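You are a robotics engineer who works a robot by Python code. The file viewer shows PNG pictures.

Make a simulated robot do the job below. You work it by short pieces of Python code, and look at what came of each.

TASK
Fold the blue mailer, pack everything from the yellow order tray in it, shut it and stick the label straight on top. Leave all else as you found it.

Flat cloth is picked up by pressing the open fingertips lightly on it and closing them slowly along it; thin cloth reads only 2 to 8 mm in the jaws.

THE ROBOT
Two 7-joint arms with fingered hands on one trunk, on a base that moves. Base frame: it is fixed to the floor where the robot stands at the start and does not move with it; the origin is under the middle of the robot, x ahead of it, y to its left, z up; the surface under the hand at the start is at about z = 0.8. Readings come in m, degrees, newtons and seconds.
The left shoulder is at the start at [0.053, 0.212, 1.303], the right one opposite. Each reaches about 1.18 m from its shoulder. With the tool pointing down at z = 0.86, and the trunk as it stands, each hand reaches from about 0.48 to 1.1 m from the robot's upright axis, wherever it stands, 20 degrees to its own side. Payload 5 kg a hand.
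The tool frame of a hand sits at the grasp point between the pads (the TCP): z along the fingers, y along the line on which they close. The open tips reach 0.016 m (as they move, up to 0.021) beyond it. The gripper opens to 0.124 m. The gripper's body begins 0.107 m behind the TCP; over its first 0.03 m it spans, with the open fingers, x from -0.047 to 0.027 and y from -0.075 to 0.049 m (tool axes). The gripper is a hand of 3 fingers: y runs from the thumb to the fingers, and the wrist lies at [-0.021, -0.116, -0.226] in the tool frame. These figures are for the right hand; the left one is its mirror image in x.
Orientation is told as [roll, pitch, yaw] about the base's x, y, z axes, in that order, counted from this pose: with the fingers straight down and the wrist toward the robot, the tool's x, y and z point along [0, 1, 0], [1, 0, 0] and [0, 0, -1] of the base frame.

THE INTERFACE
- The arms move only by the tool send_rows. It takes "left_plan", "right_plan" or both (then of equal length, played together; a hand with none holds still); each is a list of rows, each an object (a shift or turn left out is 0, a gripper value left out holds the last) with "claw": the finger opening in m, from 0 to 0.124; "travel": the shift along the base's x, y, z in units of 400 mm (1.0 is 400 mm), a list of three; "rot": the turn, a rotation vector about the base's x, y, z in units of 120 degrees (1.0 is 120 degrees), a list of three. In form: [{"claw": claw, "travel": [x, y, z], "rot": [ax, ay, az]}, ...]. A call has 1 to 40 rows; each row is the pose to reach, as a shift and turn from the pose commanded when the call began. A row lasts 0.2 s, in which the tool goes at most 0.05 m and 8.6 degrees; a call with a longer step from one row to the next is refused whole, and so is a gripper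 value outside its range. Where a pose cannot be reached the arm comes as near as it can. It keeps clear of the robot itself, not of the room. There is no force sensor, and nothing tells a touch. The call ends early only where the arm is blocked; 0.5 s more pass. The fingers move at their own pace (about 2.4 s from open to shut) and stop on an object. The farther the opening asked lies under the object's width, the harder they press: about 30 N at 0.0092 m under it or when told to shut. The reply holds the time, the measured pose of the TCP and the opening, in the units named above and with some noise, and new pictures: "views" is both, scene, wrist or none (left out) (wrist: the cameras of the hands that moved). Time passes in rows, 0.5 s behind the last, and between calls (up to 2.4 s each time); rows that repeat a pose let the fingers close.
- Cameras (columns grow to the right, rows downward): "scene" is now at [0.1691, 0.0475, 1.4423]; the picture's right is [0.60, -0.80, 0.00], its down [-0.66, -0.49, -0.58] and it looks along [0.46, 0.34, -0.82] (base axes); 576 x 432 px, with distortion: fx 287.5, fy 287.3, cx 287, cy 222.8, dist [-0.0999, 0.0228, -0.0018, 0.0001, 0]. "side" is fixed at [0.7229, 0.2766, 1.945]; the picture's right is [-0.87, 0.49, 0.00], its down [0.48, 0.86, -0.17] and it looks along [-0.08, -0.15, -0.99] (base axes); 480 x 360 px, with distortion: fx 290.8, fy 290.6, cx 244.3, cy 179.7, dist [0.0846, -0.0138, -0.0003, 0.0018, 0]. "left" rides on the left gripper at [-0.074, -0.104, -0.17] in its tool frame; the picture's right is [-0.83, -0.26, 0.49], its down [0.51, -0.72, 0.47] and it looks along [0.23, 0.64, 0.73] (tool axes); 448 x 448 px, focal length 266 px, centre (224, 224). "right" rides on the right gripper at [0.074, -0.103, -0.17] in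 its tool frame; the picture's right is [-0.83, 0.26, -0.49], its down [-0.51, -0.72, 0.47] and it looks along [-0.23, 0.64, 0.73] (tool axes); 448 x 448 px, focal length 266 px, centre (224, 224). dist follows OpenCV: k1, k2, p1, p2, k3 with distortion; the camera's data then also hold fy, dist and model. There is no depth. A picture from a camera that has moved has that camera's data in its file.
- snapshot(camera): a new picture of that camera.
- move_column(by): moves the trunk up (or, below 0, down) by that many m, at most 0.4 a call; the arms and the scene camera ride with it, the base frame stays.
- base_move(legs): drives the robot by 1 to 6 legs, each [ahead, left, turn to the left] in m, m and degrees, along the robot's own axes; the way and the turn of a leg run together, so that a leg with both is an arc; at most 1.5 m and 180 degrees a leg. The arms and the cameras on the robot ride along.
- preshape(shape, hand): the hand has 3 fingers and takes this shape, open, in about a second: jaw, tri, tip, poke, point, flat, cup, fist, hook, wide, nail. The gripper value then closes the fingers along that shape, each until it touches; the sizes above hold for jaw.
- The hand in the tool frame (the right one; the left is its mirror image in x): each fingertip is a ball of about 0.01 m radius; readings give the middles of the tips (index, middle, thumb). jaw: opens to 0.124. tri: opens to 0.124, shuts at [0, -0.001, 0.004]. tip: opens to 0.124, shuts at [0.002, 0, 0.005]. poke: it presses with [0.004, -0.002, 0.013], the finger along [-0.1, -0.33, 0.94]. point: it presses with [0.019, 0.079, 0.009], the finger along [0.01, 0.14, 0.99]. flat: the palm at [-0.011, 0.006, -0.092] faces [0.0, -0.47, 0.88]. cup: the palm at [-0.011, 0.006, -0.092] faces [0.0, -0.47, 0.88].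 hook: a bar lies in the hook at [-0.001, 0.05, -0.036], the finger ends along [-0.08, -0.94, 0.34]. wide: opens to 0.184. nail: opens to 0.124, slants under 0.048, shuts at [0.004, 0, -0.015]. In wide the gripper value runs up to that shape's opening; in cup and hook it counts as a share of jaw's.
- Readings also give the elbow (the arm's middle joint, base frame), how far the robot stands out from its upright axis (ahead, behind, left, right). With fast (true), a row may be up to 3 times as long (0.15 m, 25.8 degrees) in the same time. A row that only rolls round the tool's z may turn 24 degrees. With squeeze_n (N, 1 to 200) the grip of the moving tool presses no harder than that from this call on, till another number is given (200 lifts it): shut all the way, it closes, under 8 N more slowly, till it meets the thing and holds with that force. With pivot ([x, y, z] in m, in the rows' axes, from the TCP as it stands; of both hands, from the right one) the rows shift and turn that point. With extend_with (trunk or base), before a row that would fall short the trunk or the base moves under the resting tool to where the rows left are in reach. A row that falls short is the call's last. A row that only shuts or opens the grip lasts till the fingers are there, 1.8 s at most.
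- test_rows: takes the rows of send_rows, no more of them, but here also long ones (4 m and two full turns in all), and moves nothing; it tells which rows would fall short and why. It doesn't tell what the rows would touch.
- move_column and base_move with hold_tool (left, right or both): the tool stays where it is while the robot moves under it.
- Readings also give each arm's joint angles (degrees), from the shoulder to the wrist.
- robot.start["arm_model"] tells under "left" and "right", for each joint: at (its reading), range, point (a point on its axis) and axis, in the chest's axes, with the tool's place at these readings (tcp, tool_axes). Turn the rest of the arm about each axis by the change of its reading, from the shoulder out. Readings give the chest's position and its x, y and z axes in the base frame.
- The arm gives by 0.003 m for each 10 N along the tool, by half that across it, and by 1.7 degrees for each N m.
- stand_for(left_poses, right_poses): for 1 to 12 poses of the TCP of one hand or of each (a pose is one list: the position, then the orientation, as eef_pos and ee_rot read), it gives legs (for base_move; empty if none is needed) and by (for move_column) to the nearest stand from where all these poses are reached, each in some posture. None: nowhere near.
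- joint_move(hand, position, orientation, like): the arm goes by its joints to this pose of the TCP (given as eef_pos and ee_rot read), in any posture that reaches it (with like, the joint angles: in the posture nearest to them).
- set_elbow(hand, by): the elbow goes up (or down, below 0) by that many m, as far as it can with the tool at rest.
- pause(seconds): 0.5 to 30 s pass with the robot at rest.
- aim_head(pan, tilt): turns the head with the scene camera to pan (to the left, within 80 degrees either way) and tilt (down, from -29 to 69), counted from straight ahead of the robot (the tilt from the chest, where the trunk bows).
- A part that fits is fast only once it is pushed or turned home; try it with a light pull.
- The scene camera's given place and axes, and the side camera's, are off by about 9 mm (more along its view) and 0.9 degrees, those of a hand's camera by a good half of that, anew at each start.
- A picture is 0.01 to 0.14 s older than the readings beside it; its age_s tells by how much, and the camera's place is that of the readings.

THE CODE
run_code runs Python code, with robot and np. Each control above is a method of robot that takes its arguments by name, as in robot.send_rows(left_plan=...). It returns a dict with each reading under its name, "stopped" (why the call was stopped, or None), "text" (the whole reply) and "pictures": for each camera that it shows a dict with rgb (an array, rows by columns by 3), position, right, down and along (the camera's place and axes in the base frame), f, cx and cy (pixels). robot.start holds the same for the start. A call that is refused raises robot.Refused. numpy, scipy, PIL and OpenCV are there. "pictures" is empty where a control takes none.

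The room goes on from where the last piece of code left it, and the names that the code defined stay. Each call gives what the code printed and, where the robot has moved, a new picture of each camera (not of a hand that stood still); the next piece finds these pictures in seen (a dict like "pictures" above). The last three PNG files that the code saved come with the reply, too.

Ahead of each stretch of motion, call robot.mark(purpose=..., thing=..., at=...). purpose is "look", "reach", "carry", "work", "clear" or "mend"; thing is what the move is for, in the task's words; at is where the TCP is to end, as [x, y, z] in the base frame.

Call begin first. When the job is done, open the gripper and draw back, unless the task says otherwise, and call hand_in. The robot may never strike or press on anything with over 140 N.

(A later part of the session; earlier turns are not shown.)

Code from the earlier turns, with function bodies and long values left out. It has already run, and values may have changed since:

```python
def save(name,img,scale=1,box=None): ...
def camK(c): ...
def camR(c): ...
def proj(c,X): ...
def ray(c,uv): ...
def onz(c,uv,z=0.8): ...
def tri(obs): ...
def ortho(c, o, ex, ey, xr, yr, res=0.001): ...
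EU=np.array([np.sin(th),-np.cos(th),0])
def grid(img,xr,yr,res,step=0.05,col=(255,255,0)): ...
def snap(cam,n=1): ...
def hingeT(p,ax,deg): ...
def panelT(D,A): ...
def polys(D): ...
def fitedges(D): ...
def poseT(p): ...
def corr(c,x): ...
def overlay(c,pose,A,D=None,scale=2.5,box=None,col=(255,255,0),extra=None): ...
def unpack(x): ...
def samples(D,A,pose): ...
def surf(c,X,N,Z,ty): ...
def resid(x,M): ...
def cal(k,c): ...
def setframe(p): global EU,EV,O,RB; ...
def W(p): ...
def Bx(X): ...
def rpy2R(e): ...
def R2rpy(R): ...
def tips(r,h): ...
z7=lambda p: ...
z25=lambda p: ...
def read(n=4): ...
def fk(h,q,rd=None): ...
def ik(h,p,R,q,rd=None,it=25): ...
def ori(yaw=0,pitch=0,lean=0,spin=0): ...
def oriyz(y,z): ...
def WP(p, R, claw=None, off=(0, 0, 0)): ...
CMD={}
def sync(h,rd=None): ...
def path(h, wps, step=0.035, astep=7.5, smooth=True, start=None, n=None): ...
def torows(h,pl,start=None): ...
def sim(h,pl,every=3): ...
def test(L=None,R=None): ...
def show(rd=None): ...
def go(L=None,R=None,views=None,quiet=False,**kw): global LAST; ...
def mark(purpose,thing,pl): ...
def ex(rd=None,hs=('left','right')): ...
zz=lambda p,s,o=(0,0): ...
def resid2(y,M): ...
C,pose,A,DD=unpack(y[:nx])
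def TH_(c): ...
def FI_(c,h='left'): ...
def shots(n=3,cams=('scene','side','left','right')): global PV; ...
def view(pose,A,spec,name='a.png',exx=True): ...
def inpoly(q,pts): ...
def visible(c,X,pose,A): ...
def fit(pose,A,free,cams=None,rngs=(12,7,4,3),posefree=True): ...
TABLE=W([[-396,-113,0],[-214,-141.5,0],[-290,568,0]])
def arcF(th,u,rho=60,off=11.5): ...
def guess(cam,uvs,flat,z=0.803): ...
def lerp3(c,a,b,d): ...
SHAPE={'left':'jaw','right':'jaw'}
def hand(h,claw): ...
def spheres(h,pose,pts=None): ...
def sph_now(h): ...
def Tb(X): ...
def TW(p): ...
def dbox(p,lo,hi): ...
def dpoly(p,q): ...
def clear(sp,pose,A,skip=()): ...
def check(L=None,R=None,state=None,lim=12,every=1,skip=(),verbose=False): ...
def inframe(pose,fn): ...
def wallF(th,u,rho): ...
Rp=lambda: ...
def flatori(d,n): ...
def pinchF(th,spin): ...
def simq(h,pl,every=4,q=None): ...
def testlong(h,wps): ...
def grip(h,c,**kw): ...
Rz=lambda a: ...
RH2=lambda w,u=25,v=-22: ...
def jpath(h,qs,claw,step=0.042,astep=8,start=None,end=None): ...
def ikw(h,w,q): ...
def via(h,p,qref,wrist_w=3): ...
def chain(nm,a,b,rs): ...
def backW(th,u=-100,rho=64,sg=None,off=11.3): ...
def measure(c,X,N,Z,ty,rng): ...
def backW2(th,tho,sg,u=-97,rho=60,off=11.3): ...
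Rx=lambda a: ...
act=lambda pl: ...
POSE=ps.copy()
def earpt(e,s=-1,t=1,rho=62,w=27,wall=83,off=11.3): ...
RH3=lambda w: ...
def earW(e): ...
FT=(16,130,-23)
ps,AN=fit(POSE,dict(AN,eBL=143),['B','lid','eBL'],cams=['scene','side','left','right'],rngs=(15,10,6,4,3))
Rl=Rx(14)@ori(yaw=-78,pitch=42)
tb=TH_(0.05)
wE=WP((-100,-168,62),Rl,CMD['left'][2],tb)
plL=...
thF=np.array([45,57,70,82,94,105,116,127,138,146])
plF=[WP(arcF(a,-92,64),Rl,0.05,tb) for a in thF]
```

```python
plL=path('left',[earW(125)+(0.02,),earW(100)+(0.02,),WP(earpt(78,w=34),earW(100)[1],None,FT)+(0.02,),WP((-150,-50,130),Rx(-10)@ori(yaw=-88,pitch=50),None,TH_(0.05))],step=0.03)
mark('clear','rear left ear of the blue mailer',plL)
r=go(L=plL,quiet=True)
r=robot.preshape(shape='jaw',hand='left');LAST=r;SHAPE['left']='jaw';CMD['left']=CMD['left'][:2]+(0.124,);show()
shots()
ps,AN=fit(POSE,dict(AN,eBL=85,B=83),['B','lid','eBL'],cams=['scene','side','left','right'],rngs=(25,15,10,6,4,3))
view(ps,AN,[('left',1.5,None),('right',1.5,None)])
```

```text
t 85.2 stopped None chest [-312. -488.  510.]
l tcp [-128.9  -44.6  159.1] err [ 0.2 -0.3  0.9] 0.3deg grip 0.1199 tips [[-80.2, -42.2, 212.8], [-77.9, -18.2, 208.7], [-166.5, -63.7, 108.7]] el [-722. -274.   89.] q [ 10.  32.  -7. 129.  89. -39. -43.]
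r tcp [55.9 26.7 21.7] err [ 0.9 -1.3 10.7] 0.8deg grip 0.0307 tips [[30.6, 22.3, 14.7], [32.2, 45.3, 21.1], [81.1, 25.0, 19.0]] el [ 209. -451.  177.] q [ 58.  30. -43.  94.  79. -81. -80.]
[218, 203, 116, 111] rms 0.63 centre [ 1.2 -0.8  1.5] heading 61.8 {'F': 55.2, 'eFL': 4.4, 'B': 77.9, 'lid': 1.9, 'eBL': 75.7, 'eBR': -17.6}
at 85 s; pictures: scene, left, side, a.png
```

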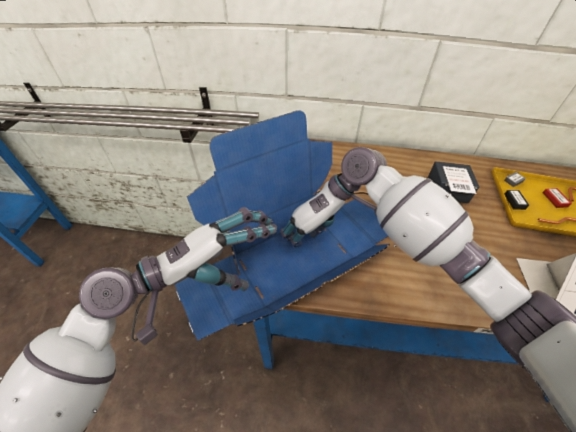

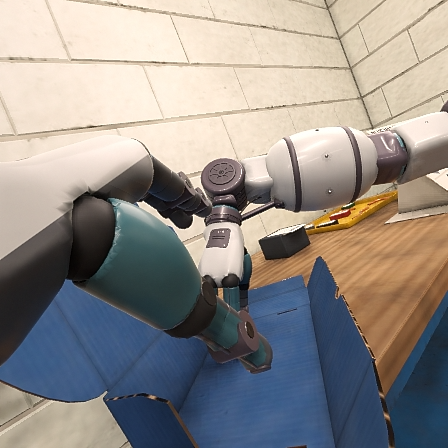

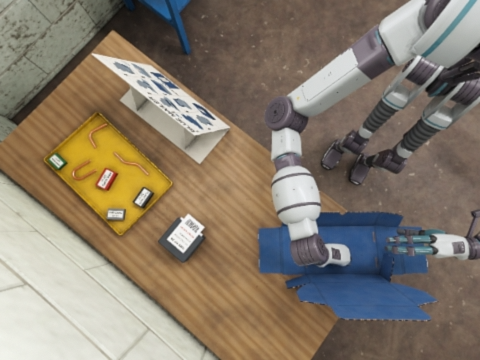

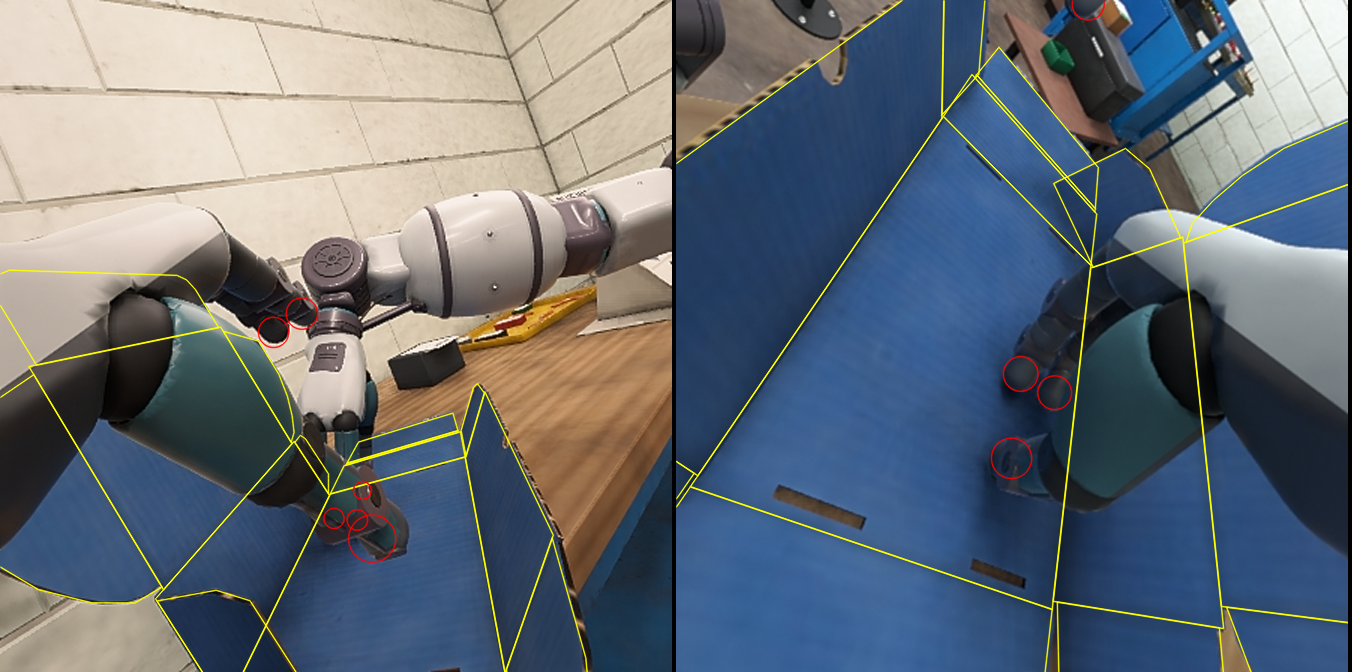

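```python
POSE=ps.copy();setframe(POSE)
def setclaw(pl,c,i0=0): return [(p,R,c if i>=i0 else c_) for i,(p,R,c_) in enumerate(pl)]
plL=path('left',[WP((-122,-150,108),Rl,None,tb),WP((-100,-170,70),Rl,None,tb)+(0.02,),WP(arcF(45,-92,64),Rl,None,tb)+(0.015,)],step=0.025)
thF=np.array([57,70,82,94,105,116,127,137,145]);plF=[WP(arcF(a,-92,64),Rl,0.05,tb) for a in thF]
cl=np.maximum(0.05,0.124-0.009*np.arange(len(plL)))
print(len(plL));check([(p,R,c) for (p,R,_),c in zip(plL,cl)],[RH3(21)],(POSE,AN),lim=10)
plL=setclaw(plL,0.05)
t=test(L=plL+plF)
if 'every row' in t['text']:
    mark('work','front wall of the blue mailer',plF)
    r=go(L=plL+plF,squeeze_n=200)
    shots()
    ps,AN=fit(POSE,dict(AN,F=140,eFL=-10,eFR=-10),['F','B','eFL','eFR'],cams=['scene','side','left','right'],rngs=(15,10,6,4,3))
    view(ps,AN,[('left',1.5,None),('right',1.5,None)]);print(LAST['left_fingertips'])
```

```text
11
10  l:thip-F 7 l:thprox-eFL 9
every row is in reach
left fingertips at the last pose, as now bent (base frame): [[0.418, 0.472, 0.92], [0.427, 0.494, 0.925], [0.332, 0.52, 0.824]]
t 89.7 stopped None chest [-318. -487.  510.]
l tcp [-68.9 -44.8  77.7] err [-1.1 -2.8  4.2] 0.5deg grip 0.0483 tips [[-39.1, -50.8, 96.7], [-43.7, -29.3, 101.2], [-89.4, -44.2, 54.4]] el [-674. -312.   67.] q [  9.  24. -18. 127.  52. -29. -46.]
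r tcp [53.3 28.1 22. ] err [-0.7 -0.3 11. ] 0.9deg grip 0.0303 tips [[26.3, 24.0, 15.1], [29.8, 46.9, 21.5], [78.5, 26.1, 19.2]] el [ 204. -454.  177.] q [ 57.  30. -43.  94.  79. -80. -80.]
[177, 168, 59, 58] rms 0.66 centre [-2.6  3.5  1.5] heading 60.4 {'F': 136.3, 'eFL': -8.0, 'B': 78.9, 'lid': 1.9, 'eBL': 75.7, 'eBR': -17.6, 'eFR': -6.5}
[[-0.0074, 0.0348, 0.0047], [0.015, 0.0343, 0.0051], [-0.0007, -0.0309, 0.0027]]
at 90 s; pictures: scene, left, side, a.png
```

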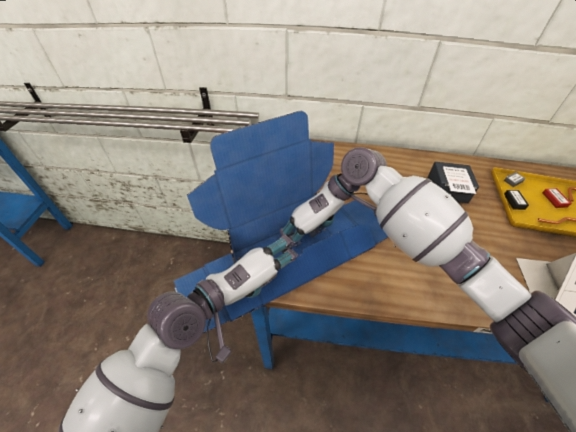

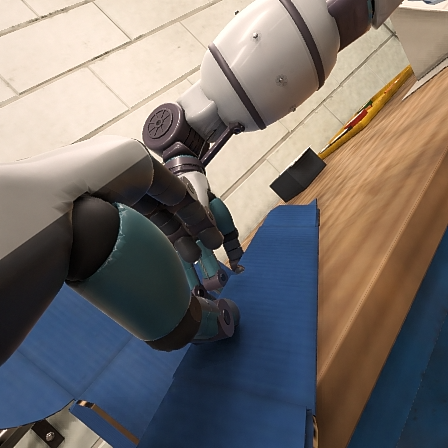

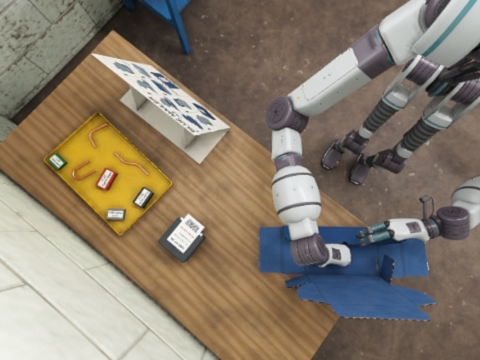

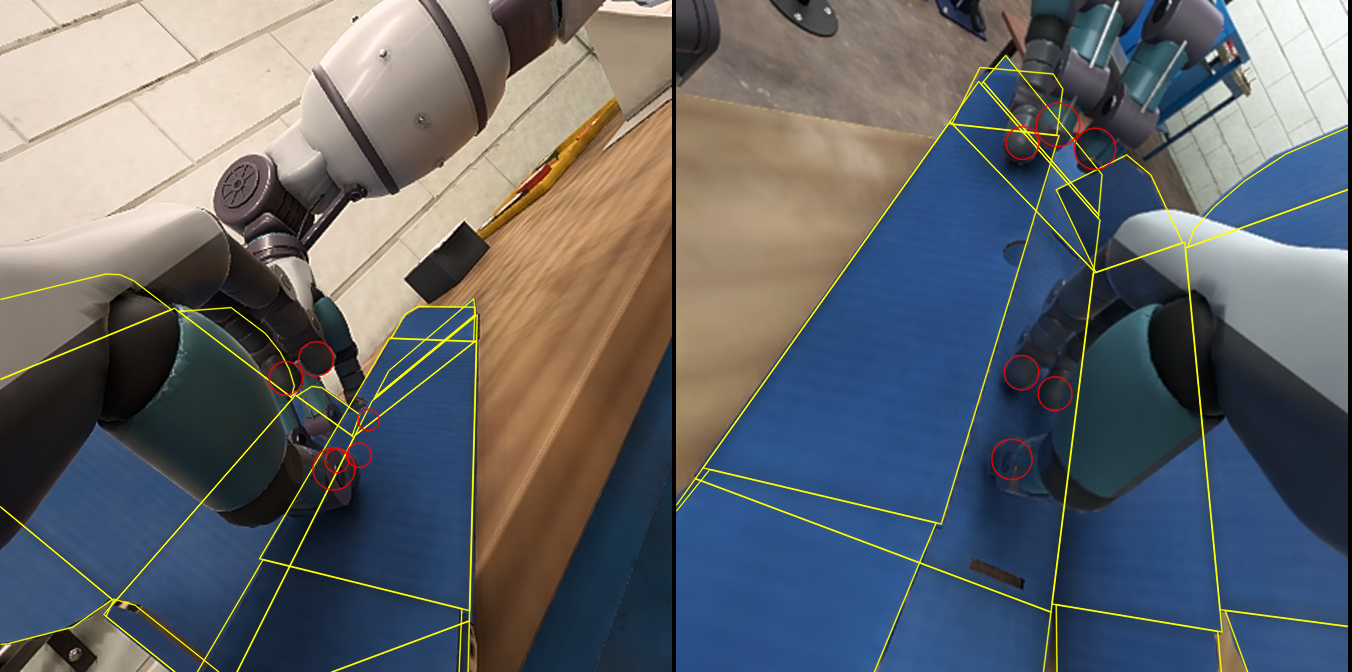

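```python
POSE=ps.copy();setframe(POSE);print(Bx(CMD['left'][0]+CMD['left'][1]@np.array(tb)*0.001),arcF(152,-90,64))
plF=path('left',[WP(arcF(152,-90,64),Rl,0.05,tb)],n=3)
mark('work','front wall of the blue mailer',plF)
r=go(L=plF)
shots()
ps,AN=fit(POSE,dict(AN,F=143,eFL=-14,eFR=-14),['F','B','eFL','eFR'],cams=['scene','side','left','right'],rngs=(10,6,4,3))
view(ps,AN,[('left',1.5,None),('right',1.5,None)]);print(LAST['left_fingertips'])
```

```text
[-88.2 -46.4  47.4] (-90, np.float64(-35.26686357432657), np.float64(41.50007733617467))
t 90.8 stopped None chest [-303. -499.  512.]
l tcp [-67.9 -41.5  72.8] err [-2.1 -5.5  5.2] 0.6deg grip 0.0495 tips [[-37.9, -46.6, 91.8], [-43.2, -25.3, 96.3], [-88.4, -41.6, 49.5]] el [-667. -324.   66.] q [ 10.  25. -18. 126.  54. -28. -46.]
r tcp [54.  25.9 21.8] err [-1.9 -0.4 10.8] 1.1deg grip 0.03 tips [[27.5, 20.4, 14.5], [30.1, 44.2, 21.4], [79.3, 24.6, 19.0]] el [ 217. -452.  177.] q [ 57.  30. -43.  94.  79. -80. -80.]
[173, 166, 65, 51] rms 0.66 centre [-0.7  3.6  1.5] heading 58.7 {'F': 139.1, 'eFL': -14.6, 'B': 78.8, 'lid': 1.9, 'eBL': 75.7, 'eBR': -17.6, 'eFR': -15.8}
[[-0.0074, 0.0348, 0.0047], [0.015, 0.0343, 0.0051], [-0.0007, -0.0309, 0.0027]]
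at 91 s; pictures: scene, left, side, a.png
```

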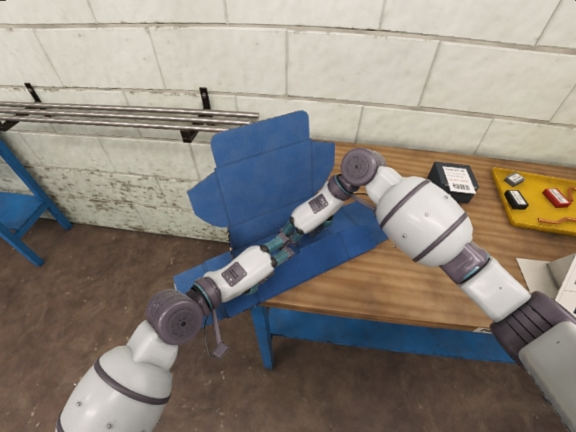

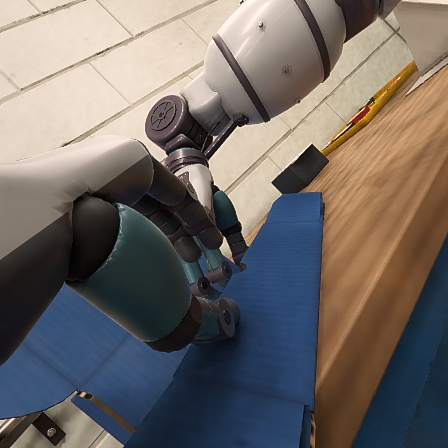

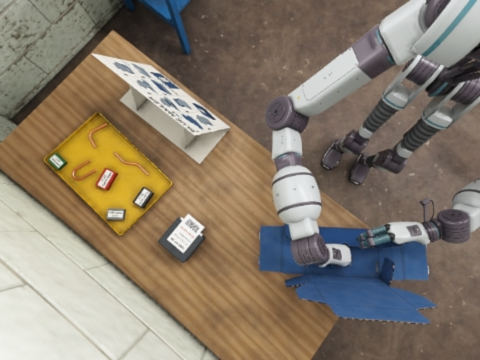

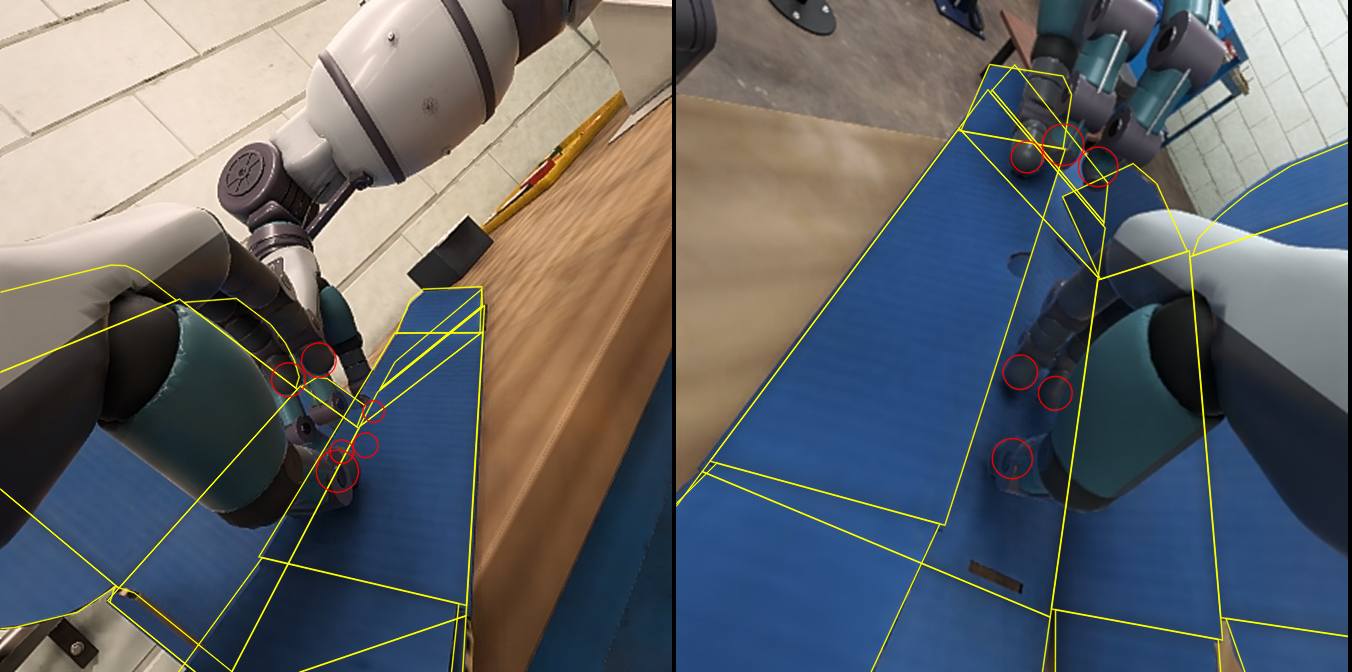

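```python
POSE=ps.copy();setframe(POSE)
tb7=TH_(0.07)
def earT(e,wall=78):
    return WP(earpt(e,-1,-1,62,40,wall,12),Rx(np.interp(e,[-30,60],[12,0]))@ori(yaw=np.interp(e,[-30,157],[-74,-95]),pitch=54),0.07,tb7)
plL=path('left',[WP(arcF(a,-92,64),Rl,0.05,tb)+(0.016,) for a in(125,100,80)]+[WP(arcF(62,-108,60),Rl,0.05,tb)+(0.016,),earT(-42)+(0.022,)])
plL=setclaw(plL,0.07,5)
check(plL[5:],[RH3(21)],(POSE,dict(AN,F=78,eFL=-19)),lim=6,skip=('thtip',),verbose=4);t=test(L=plL)
if 'every row' in t['text']:
    mark('reach','front left ear of the blue mailer',plL)
    r=go(L=plL)
    shots()
    ps,AN=fit(POSE,dict(AN,F=78,eFL=-14,eFR=-14),['F','B','eFL','eFR'],cams=['scene','side','left','right'],rngs=(20,10,6,4,3))
    view(ps,AN,[('left',1.5,None),('right',1.5,None)])
```

```text
0  l q[  2  22 -19 133  47 -28 -46] el[-167 -593   71] r q[ 57  30 -43  94  77 -79 -77] el[573 -83 178]
4  l q[  7  54 -42 131  63  17 -48] el[-380 -555  209] r q[ 57  30 -43  94  77 -79 -77] el[573 -83 178]
every row is in reach
left fingertips at the last pose, as now bent (base frame): [[0.271, 0.45, 0.903], [0.277, 0.471, 0.908], [0.24, 0.476, 0.852]]
t 93.5 stopped None chest [-288. -509.  510.]
l tcp [-143.9 -147.2   79.9] err [ 0.2 -0.6  1. ] 0.3deg grip 0.0699 tips [[-113.0, -153.1, 111.9], [-119.1, -130.1, 118.0], [-166.5, -145.4, 39.4]] el [-818. -260.  206.] q [  6.  54. -41. 131.  63.  16. -48.]
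r tcp [52.8 24.3 20.8] err [-3.2 -0.   9.8] 1.2deg grip 0.0317 tips [[27.2, 18.2, 14.8], [28.3, 41.8, 20.4], [78.0, 23.8, 17.8]] el [ 227. -448.  175.] q [ 57.  30. -43.  94.  79. -80. -80.]
[187, 200, 59, 121] rms 0.67 centre [-0.1  1.7  1.5] heading 58.3 {'F': 76.0, 'eFL': -3.2, 'B': 78.9, 'lid': 1.9, 'eBL': 75.7, 'eBR': -17.6, 'eFR': -4.4}
at 94 s; pictures: scene, left, side, a.png
```

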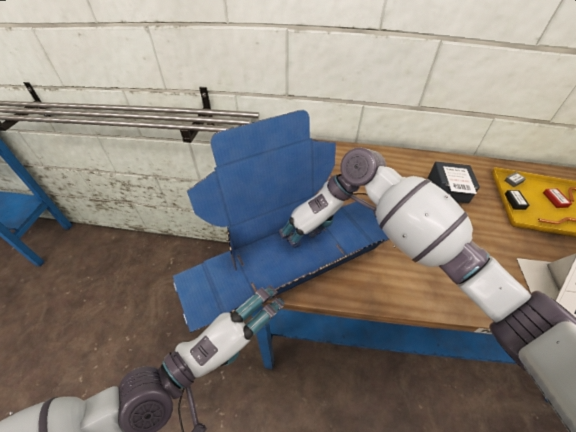

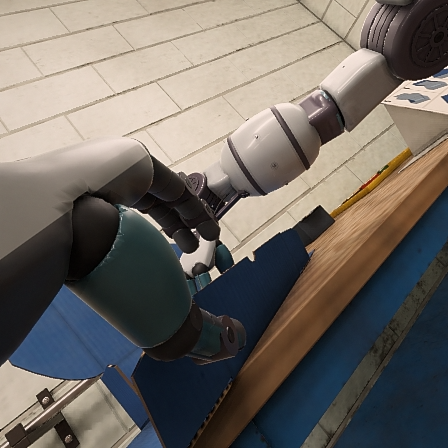

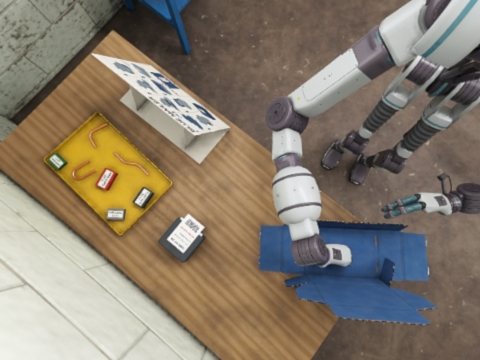

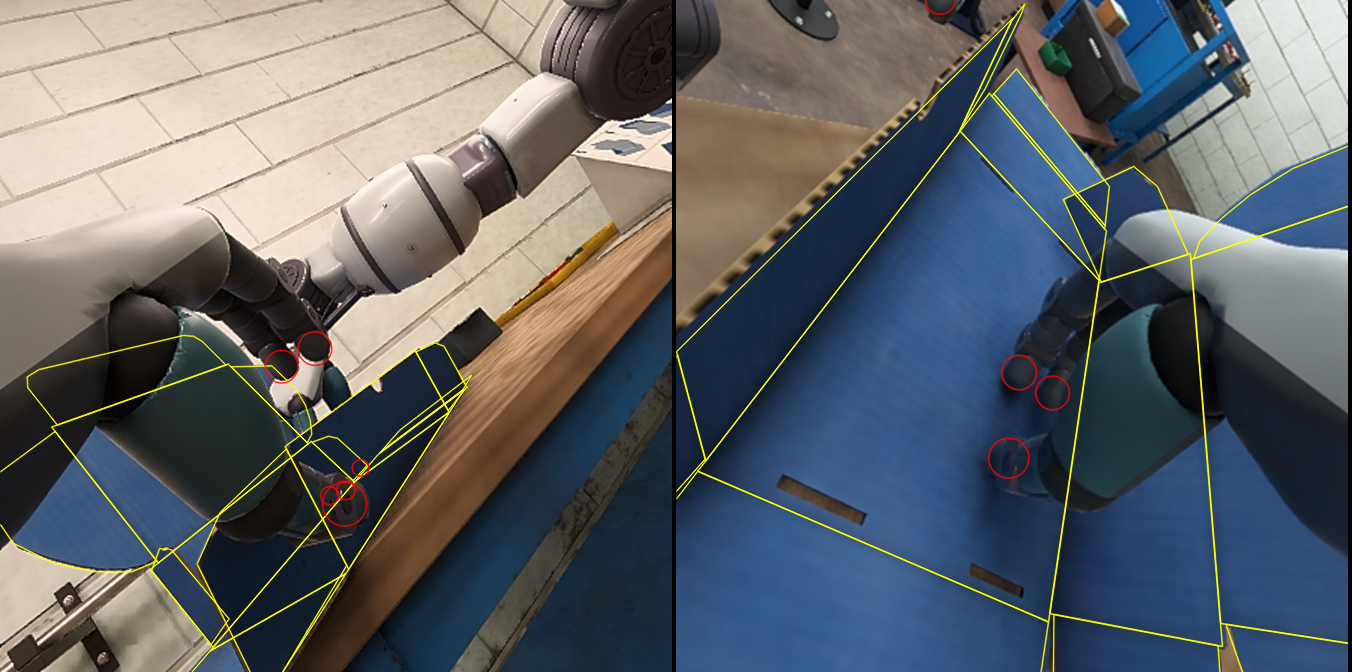

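```python
POSE=ps.copy();setframe(POSE);print(Bx(TABLE))
def sideT(th,s=-1,rho=72,v=-5,off=11.5):
    t=np.radians(th);return (s*(DD['a']+rho*np.cos(t)+off*np.sin(t)),v,1.3+rho*np.sin(t)-off*np.cos(t))
es=np.r_[-20,np.linspace(-5,158,15)]
plE=path('left',[earT(e,76)+(0.013,) for e in es])
tbo=TH_(0.124);Rs=ori(yaw=-90,pitch=90)
plX=path('left',[earT(125,76)+(0.02,),earT(95,76)+(0.02,),WP((-185,-62,45),ori(yaw=-90,pitch=62),0.07,tb7),WP((-232,-125,25),ori(yaw=-90,pitch=78),0.124,tbo),WP((-235,-120,-30),Rs,0.124,tbo),WP((-228,-30,-32),Rs,0.124,tbo),WP(sideT(-12),Rs,0.124,tbo)],start=plE[-1],step=0.028)
thS=np.arange(0,91,10.);plS=[WP(sideT(a),Rs,0.124,tbo) for a in thS]
def earang(pl):
    out=[]
    for p,R,c in pl:
        x=Bx(p+R@np.array(tb7)*0.001);out.append(np.degrees(np.arctan2(x[1]+96,-(x[0]+130)))%360)
    return [(a if a<270 else a-360)-11 for a in out]
ea=earang(plE)
A_=dict(AN,F=76)
check(plE,[RH3(21)],lambda i:(POSE,dict(A_,eFL=max(-3,ea[i]))),lim=8,skip=('thtip',),verbose=4)
print('--');check(plE[-1:]+plX,[RH3(21)],(POSE,dict(A_,eFL=82)),lim=10,skip=('thtip',),verbose=4)
print('--');check(plE[-1:]+plX+plS,[RH3(21)],lambda i:(POSE,dict(A_,eFL=88,eBL=88,SL=np.r_[[0]*(len(plX)+1),thS][i])),lim=4,skip=('thtip',))
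testlong('left',plE[::3]+plX[::2]+plS[::2]+[WP((-130,-5,45),ori(yaw=-90,pitch=45)),WP((-130,-5,45),ori(yaw=-90,pitch=0))])
```

```text
[[-181.4  -42.9    0. ]
 [ -33.  -151.9    0. ]
 [ 226.1  512.9    0. ]]
0  l q[  8  57 -43 131  62  18 -44] el[-395 -547  222] r q[ 57  30 -43  94  77 -79 -77] el[573 -82 177]
2  l:thip-eFL 7
3  l:thip-eFL -5
4  l q[ 22  65 -51 127  56  21 -24] el[-438 -494  277] r q[ 57  30 -43  94  77 -79 -77] el[573 -82 177] l:thip-eFL -11
5  l:thip-eFL -6
6  l:thip-eFL -10
7  l:thip-eFL -14
8  l q[ 39  66 -63 121  45  21   0] el[-449 -434  295] r q[ 57  30 -43  94  77 -79 -77] el[573 -82 177] l:thip-eFL -13
9  l:thip-eFL -10
10  l:thip-eFL -7
11  l:thip-eFL -5
12  l q[ 52  62 -73 115  36  21  12] el[-439 -376  288] r q[ 57  30 -43  94  77 -79 -77] el[573 -82 177] l:thip-eFL -4
13  l:thip-eFL -4
14  l:thip-eFL -4
15  l:thip-eFL -5
16  l q[ 58  57 -79 114  32  20  17] el[-423 -332  277] r q[ 57  30 -43  94  77 -79 -77] el[573 -82 177] l:thip-eFL -7
17  l q[ 59  56 -79 114  31  20  18] el[-419 -326  275] r q[ 57  30 -43  94  77 -79 -77] el[573 -82 177] l:thip-eFL -9
--
0  l q[ 65  57 -87 114  41  22   9] el[-424 -308  294] r q[ 57  30 -43  94  77 -79 -77] el[573 -82 177] l:thmid-eFL -8
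1  l:thmcp-eFL -13
2  l:thprox-eFL -9
3  l:thip-eFL -6
4  l q[ 58  64 -82 116  46  27   4] el[-450 -369  313] r q[ 57  30 -43  94  77 -79 -77] el[573 -82 177]
8  l q[ 51  69 -85 116  41  48   2] el[-463 -417  330] r q[ 57  30 -43  94  77 -79 -77] el[573 -82 177]
12  l q[ 45  65 -86 110  37  68  -1] el[-447 -423  292] r q[ 57  30 -43  94  77 -79 -77] el[573 -82 177]
16  l q[ 47  58 -85  92  37  82   8] el[-421 -387  252] r q[ 57  30 -43  94  77 -79 -77] el[573 -82 177] l:thmid-iL 8
17  l:thmid-iL -1
18  l q[ 50  55 -84  89  38  80  11] el[-410 -361  244] r q[ 57  30 -43  94  77 -79 -77] el[573 -82 177] l:thmid-iL -9
--
0  l:thmcp-eFL -12
1  l:thprox-eFL -9
2  l:thip-eFL -12
3  l:thip-eFL 1
17  l:thmid-iL -1
18  l:thmid-iL -9
19  l:thmid-iL -18
20  l:thmid-iL -9
every row is in reach
at 94 s; pictures: scene, side
```

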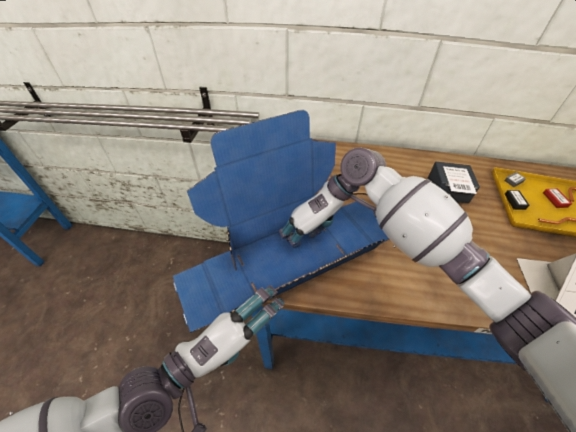

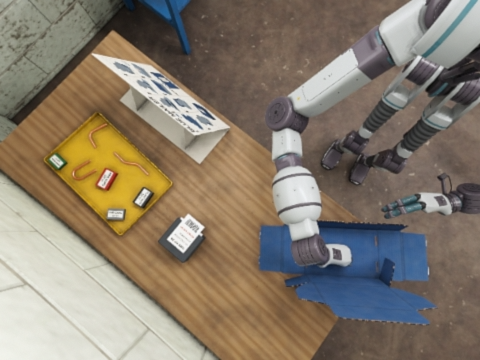

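```python
tb9=TH_(0.09)
def earT(e,wall=76):
    return WP(earpt(e,-1,-1,62,23,wall,12),Rx(np.interp(e,[-30,60],[12,0]))@ori(yaw=np.interp(e,[-30,157],[-74,-92]),pitch=56),0.09,tb9)
plE=setclaw(path('left',[earT(e)+(0.013,) for e in es]),0.09)
def earang(pl):
    out=[]
    for p,R,c in pl:
        x=Bx(p+R@np.array(tb9)*0.001);out.append(np.degrees(np.arctan2(x[1]+92,-(x[0]+130)))%360)
    return [(a if a<270 else a-360)+11 for a in out]
ea=earang(plE)
check(plE,[RH3(21)],lambda i:(POSE,dict(A_,eFL=max(-3,ea[i]))),lim=5,skip=('thtip',))
plX=path('left',[earT(125)+(0.02,),earT(95)+(0.02,),earT(65)+(0.02,)],start=plE[-1])
t=test(L=plE+plX)
if 'every row' in t['text']:
    mark('work','front left ear of the blue mailer',plE)
    r=go(L=plE+[plE[-1]]+plX)
    shots()
    ps,AN=fit(POSE,dict(AN,F=74,eFL=82),['F','B','eFL','eFR'],cams=['scene','side','left','right'],rngs=(20,10,6,4,3))
    view(ps,AN,[('left',1.5,None),('right',1.5,None)])
```

```text
3  l:thip-eFL 1
4  l:thip-eFL 4
15  HANDS mdtip-ixmcp 29
16  HANDS mdtip-ixmcp 26
17  HANDS mdtip-ixmcp 30
every row is in reach
left fingertips at the last pose, as now bent (base frame): [[0.339, 0.541, 0.905], [0.349, 0.563, 0.906], [0.295, 0.57, 0.831]]
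t 99.0 stopped None chest [-284. -512.  509.]
l tcp [-138.4  -37.5   70.1] err [-0.3  0.1 -0.3] 0.2deg grip 0.0906 tips [[-103.1, -40.8, 111.4], [-106.8, -17.6, 112.4], [-166.2, -40.3, 21.5]] el [-790. -123.  281.] q [ 40.  64. -64. 118.  44.  23.   2.]
r tcp [52.9 22.8 21.2] err [-3.  -0.2 10.2] 1.0deg grip 0.0306 tips [[27.0, 16.2, 14.1], [28.3, 40.1, 20.7], [78.2, 22.4, 18.3]] el [ 234. -449.  175.] q [ 58.  30. -43.  94.  79. -80. -80.]
[171, 178, 29, 108] rms 0.65 centre [-0.2 -0.3  1.5] heading 58.3 {'F': 70.7, 'eFL': 79.5, 'B': 78.7, 'lid': 1.9, 'eBL': 75.7, 'eBR': -17.6, 'eFR': -2.8}
at 99 s; pictures: scene, left, side, a.png
```

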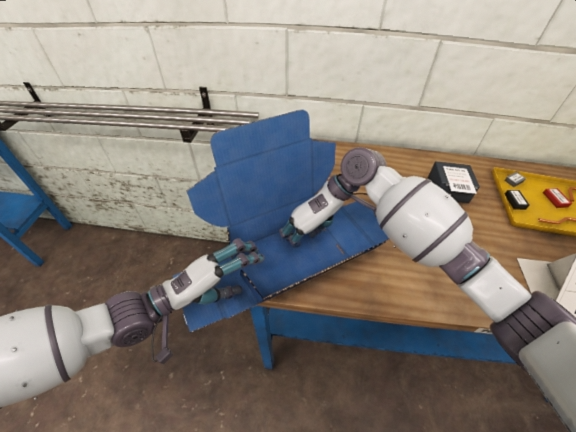

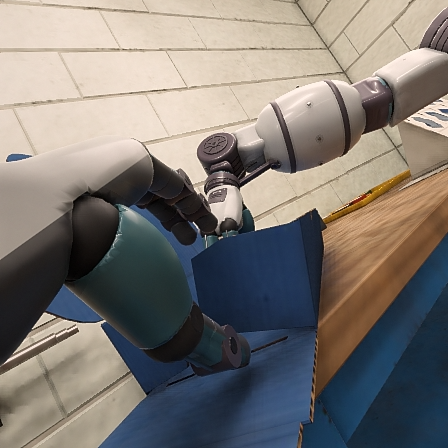

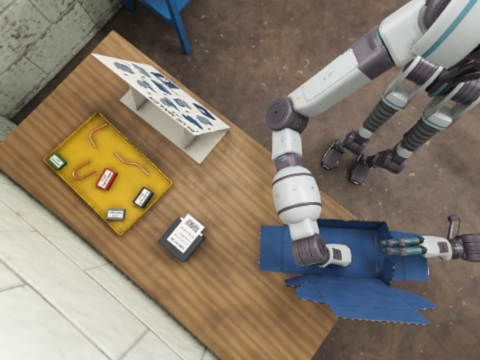

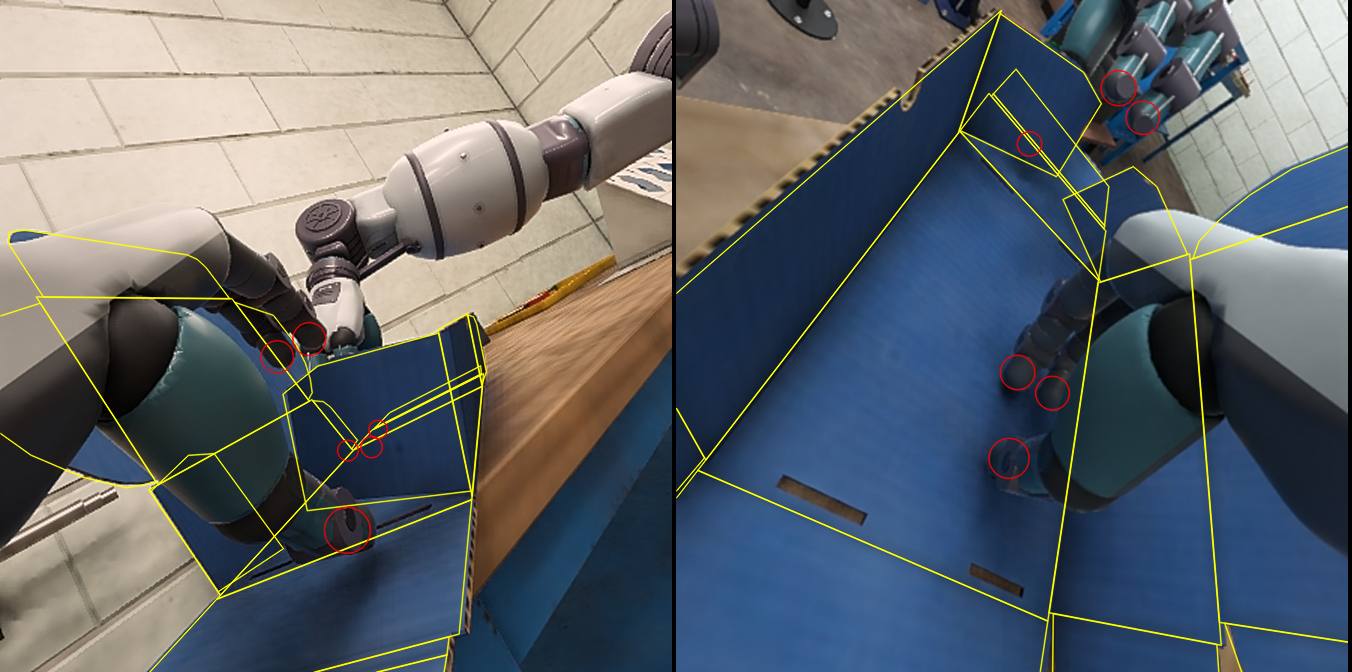

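```python
plX=path('left',[WP((-205,-85,28),ori(yaw=-88,pitch=66),None,tb9),WP((-232,-122,8),ori(yaw=-90,pitch=82),None,tbo)+(0.02,),WP((-235,-118,-42),Rs,None,tbo)+(0.02,),WP((-228,-30,-46),Rs,None,tbo),WP((-208,-5,-36),Rs,None,tbo)],step=0.028)
plX=setclaw(plX,0.124)
thS=np.r_[-10,np.arange(0,91,9.)];plS=[WP(sideT(a),Rs,0.124,tbo) for a in thS]
A_=dict(AN)
check(plX,[RH3(21)],(POSE,A_),lim=8,verbose=5)
t=test(L=plX+plS)
if 'every row' in t['text']:
    mark('work','left side wall of the blue mailer',plS)
    r=go(L=plX+plS)
    shots()
    ps,AN=fit(POSE,dict(AN,SL=88,eFL=89,eBL=89,rL=2,iL=2),['F','B','eFL','eBL','SL','iL'],cams=['scene','side','left','right'],rngs=(15,10,6,4,3))
    view(ps,AN,[('left',1.5,None),('right',1.5,None)])
```

```text
0  l q[ 39  66 -66 118  41  31   3] el[-447 -435  290] r q[ 58  30 -43  94  77 -79 -77] el[573 -81 176] l:thtip-SL -1
1  l:thtip-SL -0 l:thtip-iL 8
2  l:thtip-SL 0 l:thtip-iL 3
5  l q[ 32  64 -70 109  31  66   5] el[-435 -459  267] r q[ 58  30 -43  94  77 -79 -77] el[573 -81 176]
10  l q[ 36  56 -70  91  29  79  13] el[-404 -423  219] r q[ 58  30 -43  94  77 -79 -77] el[573 -81 176]
12  l q[ 40  54 -69  88  30  78  17] el[-396 -398  213] r q[ 58  30 -43  94  77 -79 -77] el[573 -81 176] l:thmid-iL 2
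every row is in reach
left fingertips at the last pose, as now bent (base frame): [[0.325, 0.583, 1.001], [0.338, 0.604, 1.0], [0.328, 0.591, 0.891]]
t 104.4 stopped None chest [-284. -512.  511.]
l tcp [-148.5   -5.2  144.7] err [-1.2 -0.2 -1.1] 0.3deg grip 0.1193 tips [[-143.7, -12.5, 215.3], [-143.2, 11.4, 215.9], [-151.2, -4.3, 65.4]] el [-744. -114.  239.] q [ 43.  56. -65. 102.  34.  63.  16.]
r tcp [54.7 22.6 21.9] err [-1.2 -0.4 10.9] 1.0deg grip 0.0295 tips [[30.3, 16.7, 15.3], [30.1, 39.9, 21.4], [80.0, 22.3, 19.1]] el [ 234. -450.  177.] q [ 57.  30. -43.  94.  79. -80. -80.]
[166, 190, 19, 110] rms 0.61 centre [ 0.1 -1.1  1.5] heading 58.3 {'F': 71.2, 'eFL': 90.8, 'B': 78.0, 'lid': 1.9, 'eBL': 91.2, 'eBR': -17.6, 'eFR': -2.8, 'SL': 84.9, 'rL': 2.0, 'iL': -0.6}
at 104 s; pictures: scene, left, side, a.png
```

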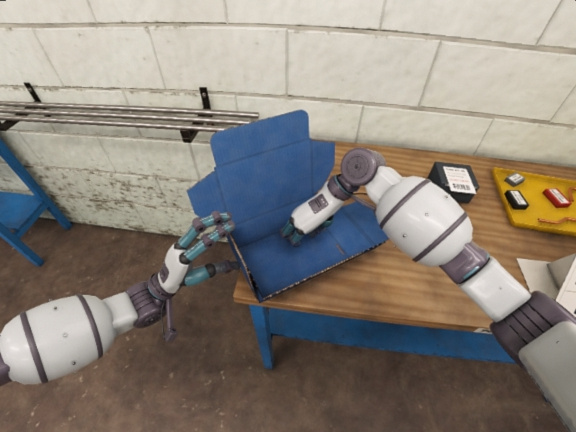

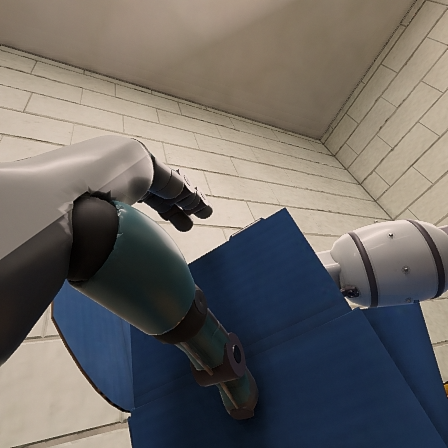

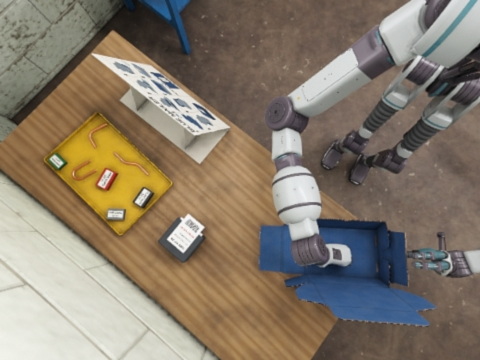

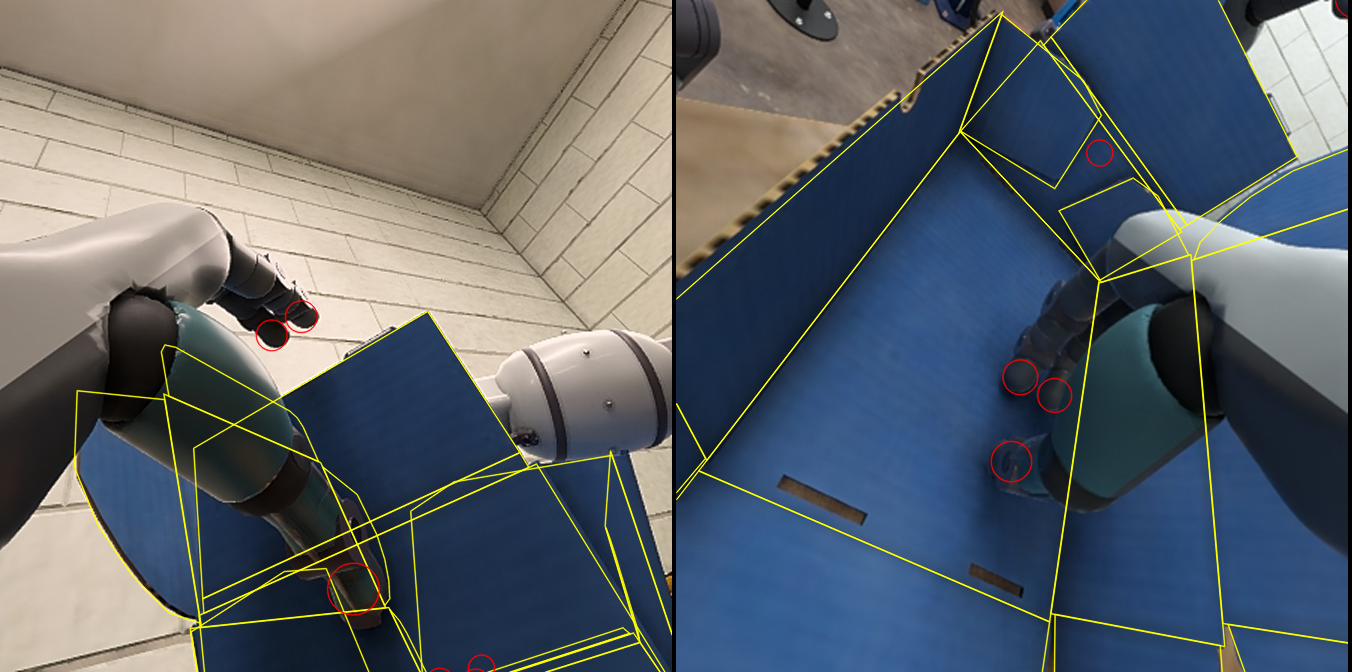

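```python
POSE=ps.copy();setframe(POSE)
def innerpt(beta,s,rho,off=11.3,S_=90):
    n='L' if s<0 else 'R';T=panelT(DD,{'S'+n:S_,'r'+n:min(beta/2,90),'i'+n:beta-min(beta/2,90)})
    p=T['i'+n]@np.array([s*(DD['a']+DD['hs']+DD['rs']+rho),0,-off,1]);return np.array([p[0],p[2]+1.3])
def rollW(beta,tw,rho,s=-1,v=-5,pre=3.5,claw=None):
    F=innerpt(beta,s,rho);T=np.array([s*(DD['a']+11.5-pre),tw]);D_=np.linalg.norm(F-T);y_=(F-T)/D_
    z_=np.array([y_[1],-y_[0]])*(-s)
    R=oriyz((y_[0],0,y_[1]),(z_[0],0,z_[1]));m=(F+T)/2
    return WP((m[0],v,m[1]),R,max(D_-20.5,0)*0.001 if claw is None else claw,(0,0,3.8))
for b,tw,rho in((-20,62,58),(0,62,58),(45,60,58),(90,58,56),(120,54,52),(150,48,46),(170,44,42),(180,42,42)):
    w_=rollW(b,tw,rho);print(b,Bx(w_[0]),'claw %.3f'%w_[2],'pitch %.0f'%np.degrees(np.arctan2(w_[1][2,1],w_[1][:,1]@EU)))
R104=ori(yaw=-90,pitch=103)
pl1=path('left',[WP((-143,-5,70),ori(yaw=-90,pitch=99),0.124,tbo)],n=2)
pl1=setclaw(pl1+path('left',[WP((-141.5,-5,62),R104,0.064,TH_(0.064))],start=pl1[-1],n=8),0.064,1)
bs=np.arange(-8,93,10.);pl2=setclaw([rollW(b,np.interp(b,[0,90],[62,58]),58) for b in bs],0.064)
pl2=path('left',pl2,start=pl1[-1],astep=6.5)
def betaof(pl,s=-1):
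    out=[]
    for p,R,c in pl:
        x=Bx(p+R@np.array(FI_(c))*0.001);out.append(max(0,(np.degrees(np.arctan2(-s*(x[0]-s*131),x[2]-84))+90)%360-90+11))
    return out
bb=betaof(pl2);A_=dict(AN,SL=90,F=80,B=85)
check(pl2,[RH3(21)],lambda i:(POSE,dict(A_,rL=bb[i]/2,iL=bb[i]/2)),lim=6,skip=('tip',),verbose=4);print(np.round(bb))
testlong('left',pl1[::3]+pl2[::2]+[rollW(120,54,52),rollW(150,48,46),rollW(180,42,42)])
```

```text
-20 [-156.7   -5.    99.3] claw 0.060 pitch 107
0 [-146.8   -5.   104. ] claw 0.064 pitch 92
45 [-122.9   -5.   100.2] claw 0.068 pitch 61
90 [-109.    -5.    81.1] claw 0.059 pitch 30
120 [-110.2   -5.    65.1] claw 0.045 pitch 13
150 [-118.    -5.    52.5] claw 0.026 pitch 2
170 [-124.9   -5.    47.4] claw 0.012 pitch -1
180 [-128.3   -5.    44.8] claw 0.005 pitch -4
0  l q[ 41  50 -66  92  31  74  16] el[-378 -377  197] r q[ 57  30 -43  94  77 -79 -77] el[574 -82 177]
4  l q[ 46  60 -68 106  32  45  17] el[-429 -388  268] r q[ 57  30 -43  94  77 -79 -77] el[574 -82 177]
8  l q[ 60  65 -77 117  26  15  28] el[-454 -362  327] r q[ 57  30 -43  94  77 -79 -77] el[574 -82 177]
11  l q[  91   62 -106  120   24   -3   41] el[-456 -285  411] r q[ 57  30 -43  94  77 -79 -77] el[574 -82 177]
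[ 0.  2. 10. 19. 28. 37. 46. 55. 64. 73. 82. 91.]
every row is in reach
at 104 s; pictures: scene, side
```

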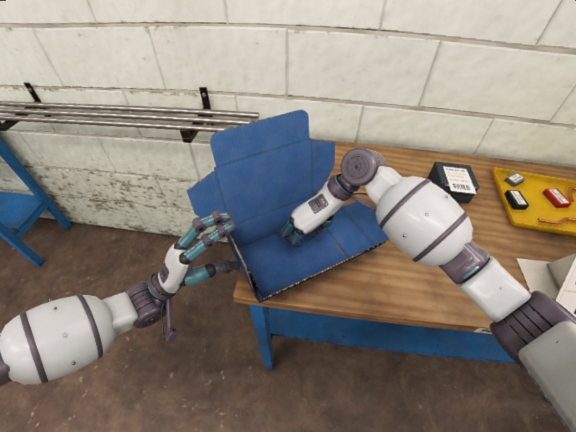

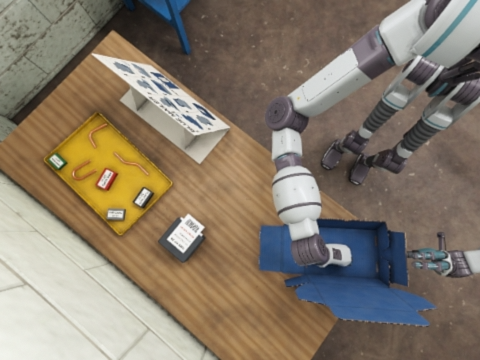

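```python
mark('work','left inner wall of the blue mailer',pl2)
r=go(L=pl1)
if r['left_gripper_width']<0.072:
    r=go(L=pl2)
shots()
ps,AN=fit(POSE,dict(AN,SL=90,eFL=93,eBL=92,rL=45,iL=40,F=82,B=84),['F','B','eFL','eBL','SL','iL'],cams=['scene','side','left','right'],rngs=(15,10,6,4,3))
view(ps,AN,[('left',1.5,None),('right',1.5,None)])
```

```text
t 106.9 stopped None chest [-285. -511.  510.]
l tcp [-155.5   -4.8  103. ] err [-2.   0.2  0.2] 0.3deg grip 0.0623 tips [[-160.5, -12.6, 144.6], [-160.5, 11.4, 145.6], [-142.4, -5.6, 64.8]] el [-694. -129.  182.] q [ 41.  47. -65.  89.  32.  81.  17.]
r tcp [54.7 24.8 21.9] err [-1.1  0.7 10.9] 0.9deg grip 0.0304 tips [[30.2, 18.2, 14.8], [30.1, 42.1, 21.3], [80.0, 24.4, 19.1]] el [ 233. -445.  176.] q [ 58.  30. -43.  94.  79. -80. -80.]
t 109.9 stopped None chest [-286. -512.  510.]
l tcp [-108.4   -5.4   84.3] err [-0.7 -0.4  4.2] 1.1deg grip 0.0646 tips [[-69.7, -13.4, 100.3], [-69.1, 9.6, 102.2], [-144.2, -5.3, 60.2]] el [-720.   -7.  408.] q [  89.   63. -104.  121.   24.   -3.   40.]
r tcp [55.3 23.4 21.2] err [-0.5 -0.6 10.2] 0.9deg grip 0.0297 tips [[30.6, 17.6, 14.1], [30.7, 40.8, 20.7], [80.6, 23.0, 18.4]] el [ 233. -447.  177.] q [ 57.  30. -43.  93.  79. -80. -80.]
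[144, 138, 52, 104] rms 0.66 centre [ 1.2 -0.   1.5] heading 58.1 {'F': 78.7, 'eFL': 99.4, 'B': 77.7, 'lid': 1.9, 'eBL': 100.3, 'eBR': -17.6, 'eFR': -2.8, 'SL': 92.8, 'rL': 45.0, 'iL': 38.9}
at 110 s; pictures: scene, left, side, a.png
```

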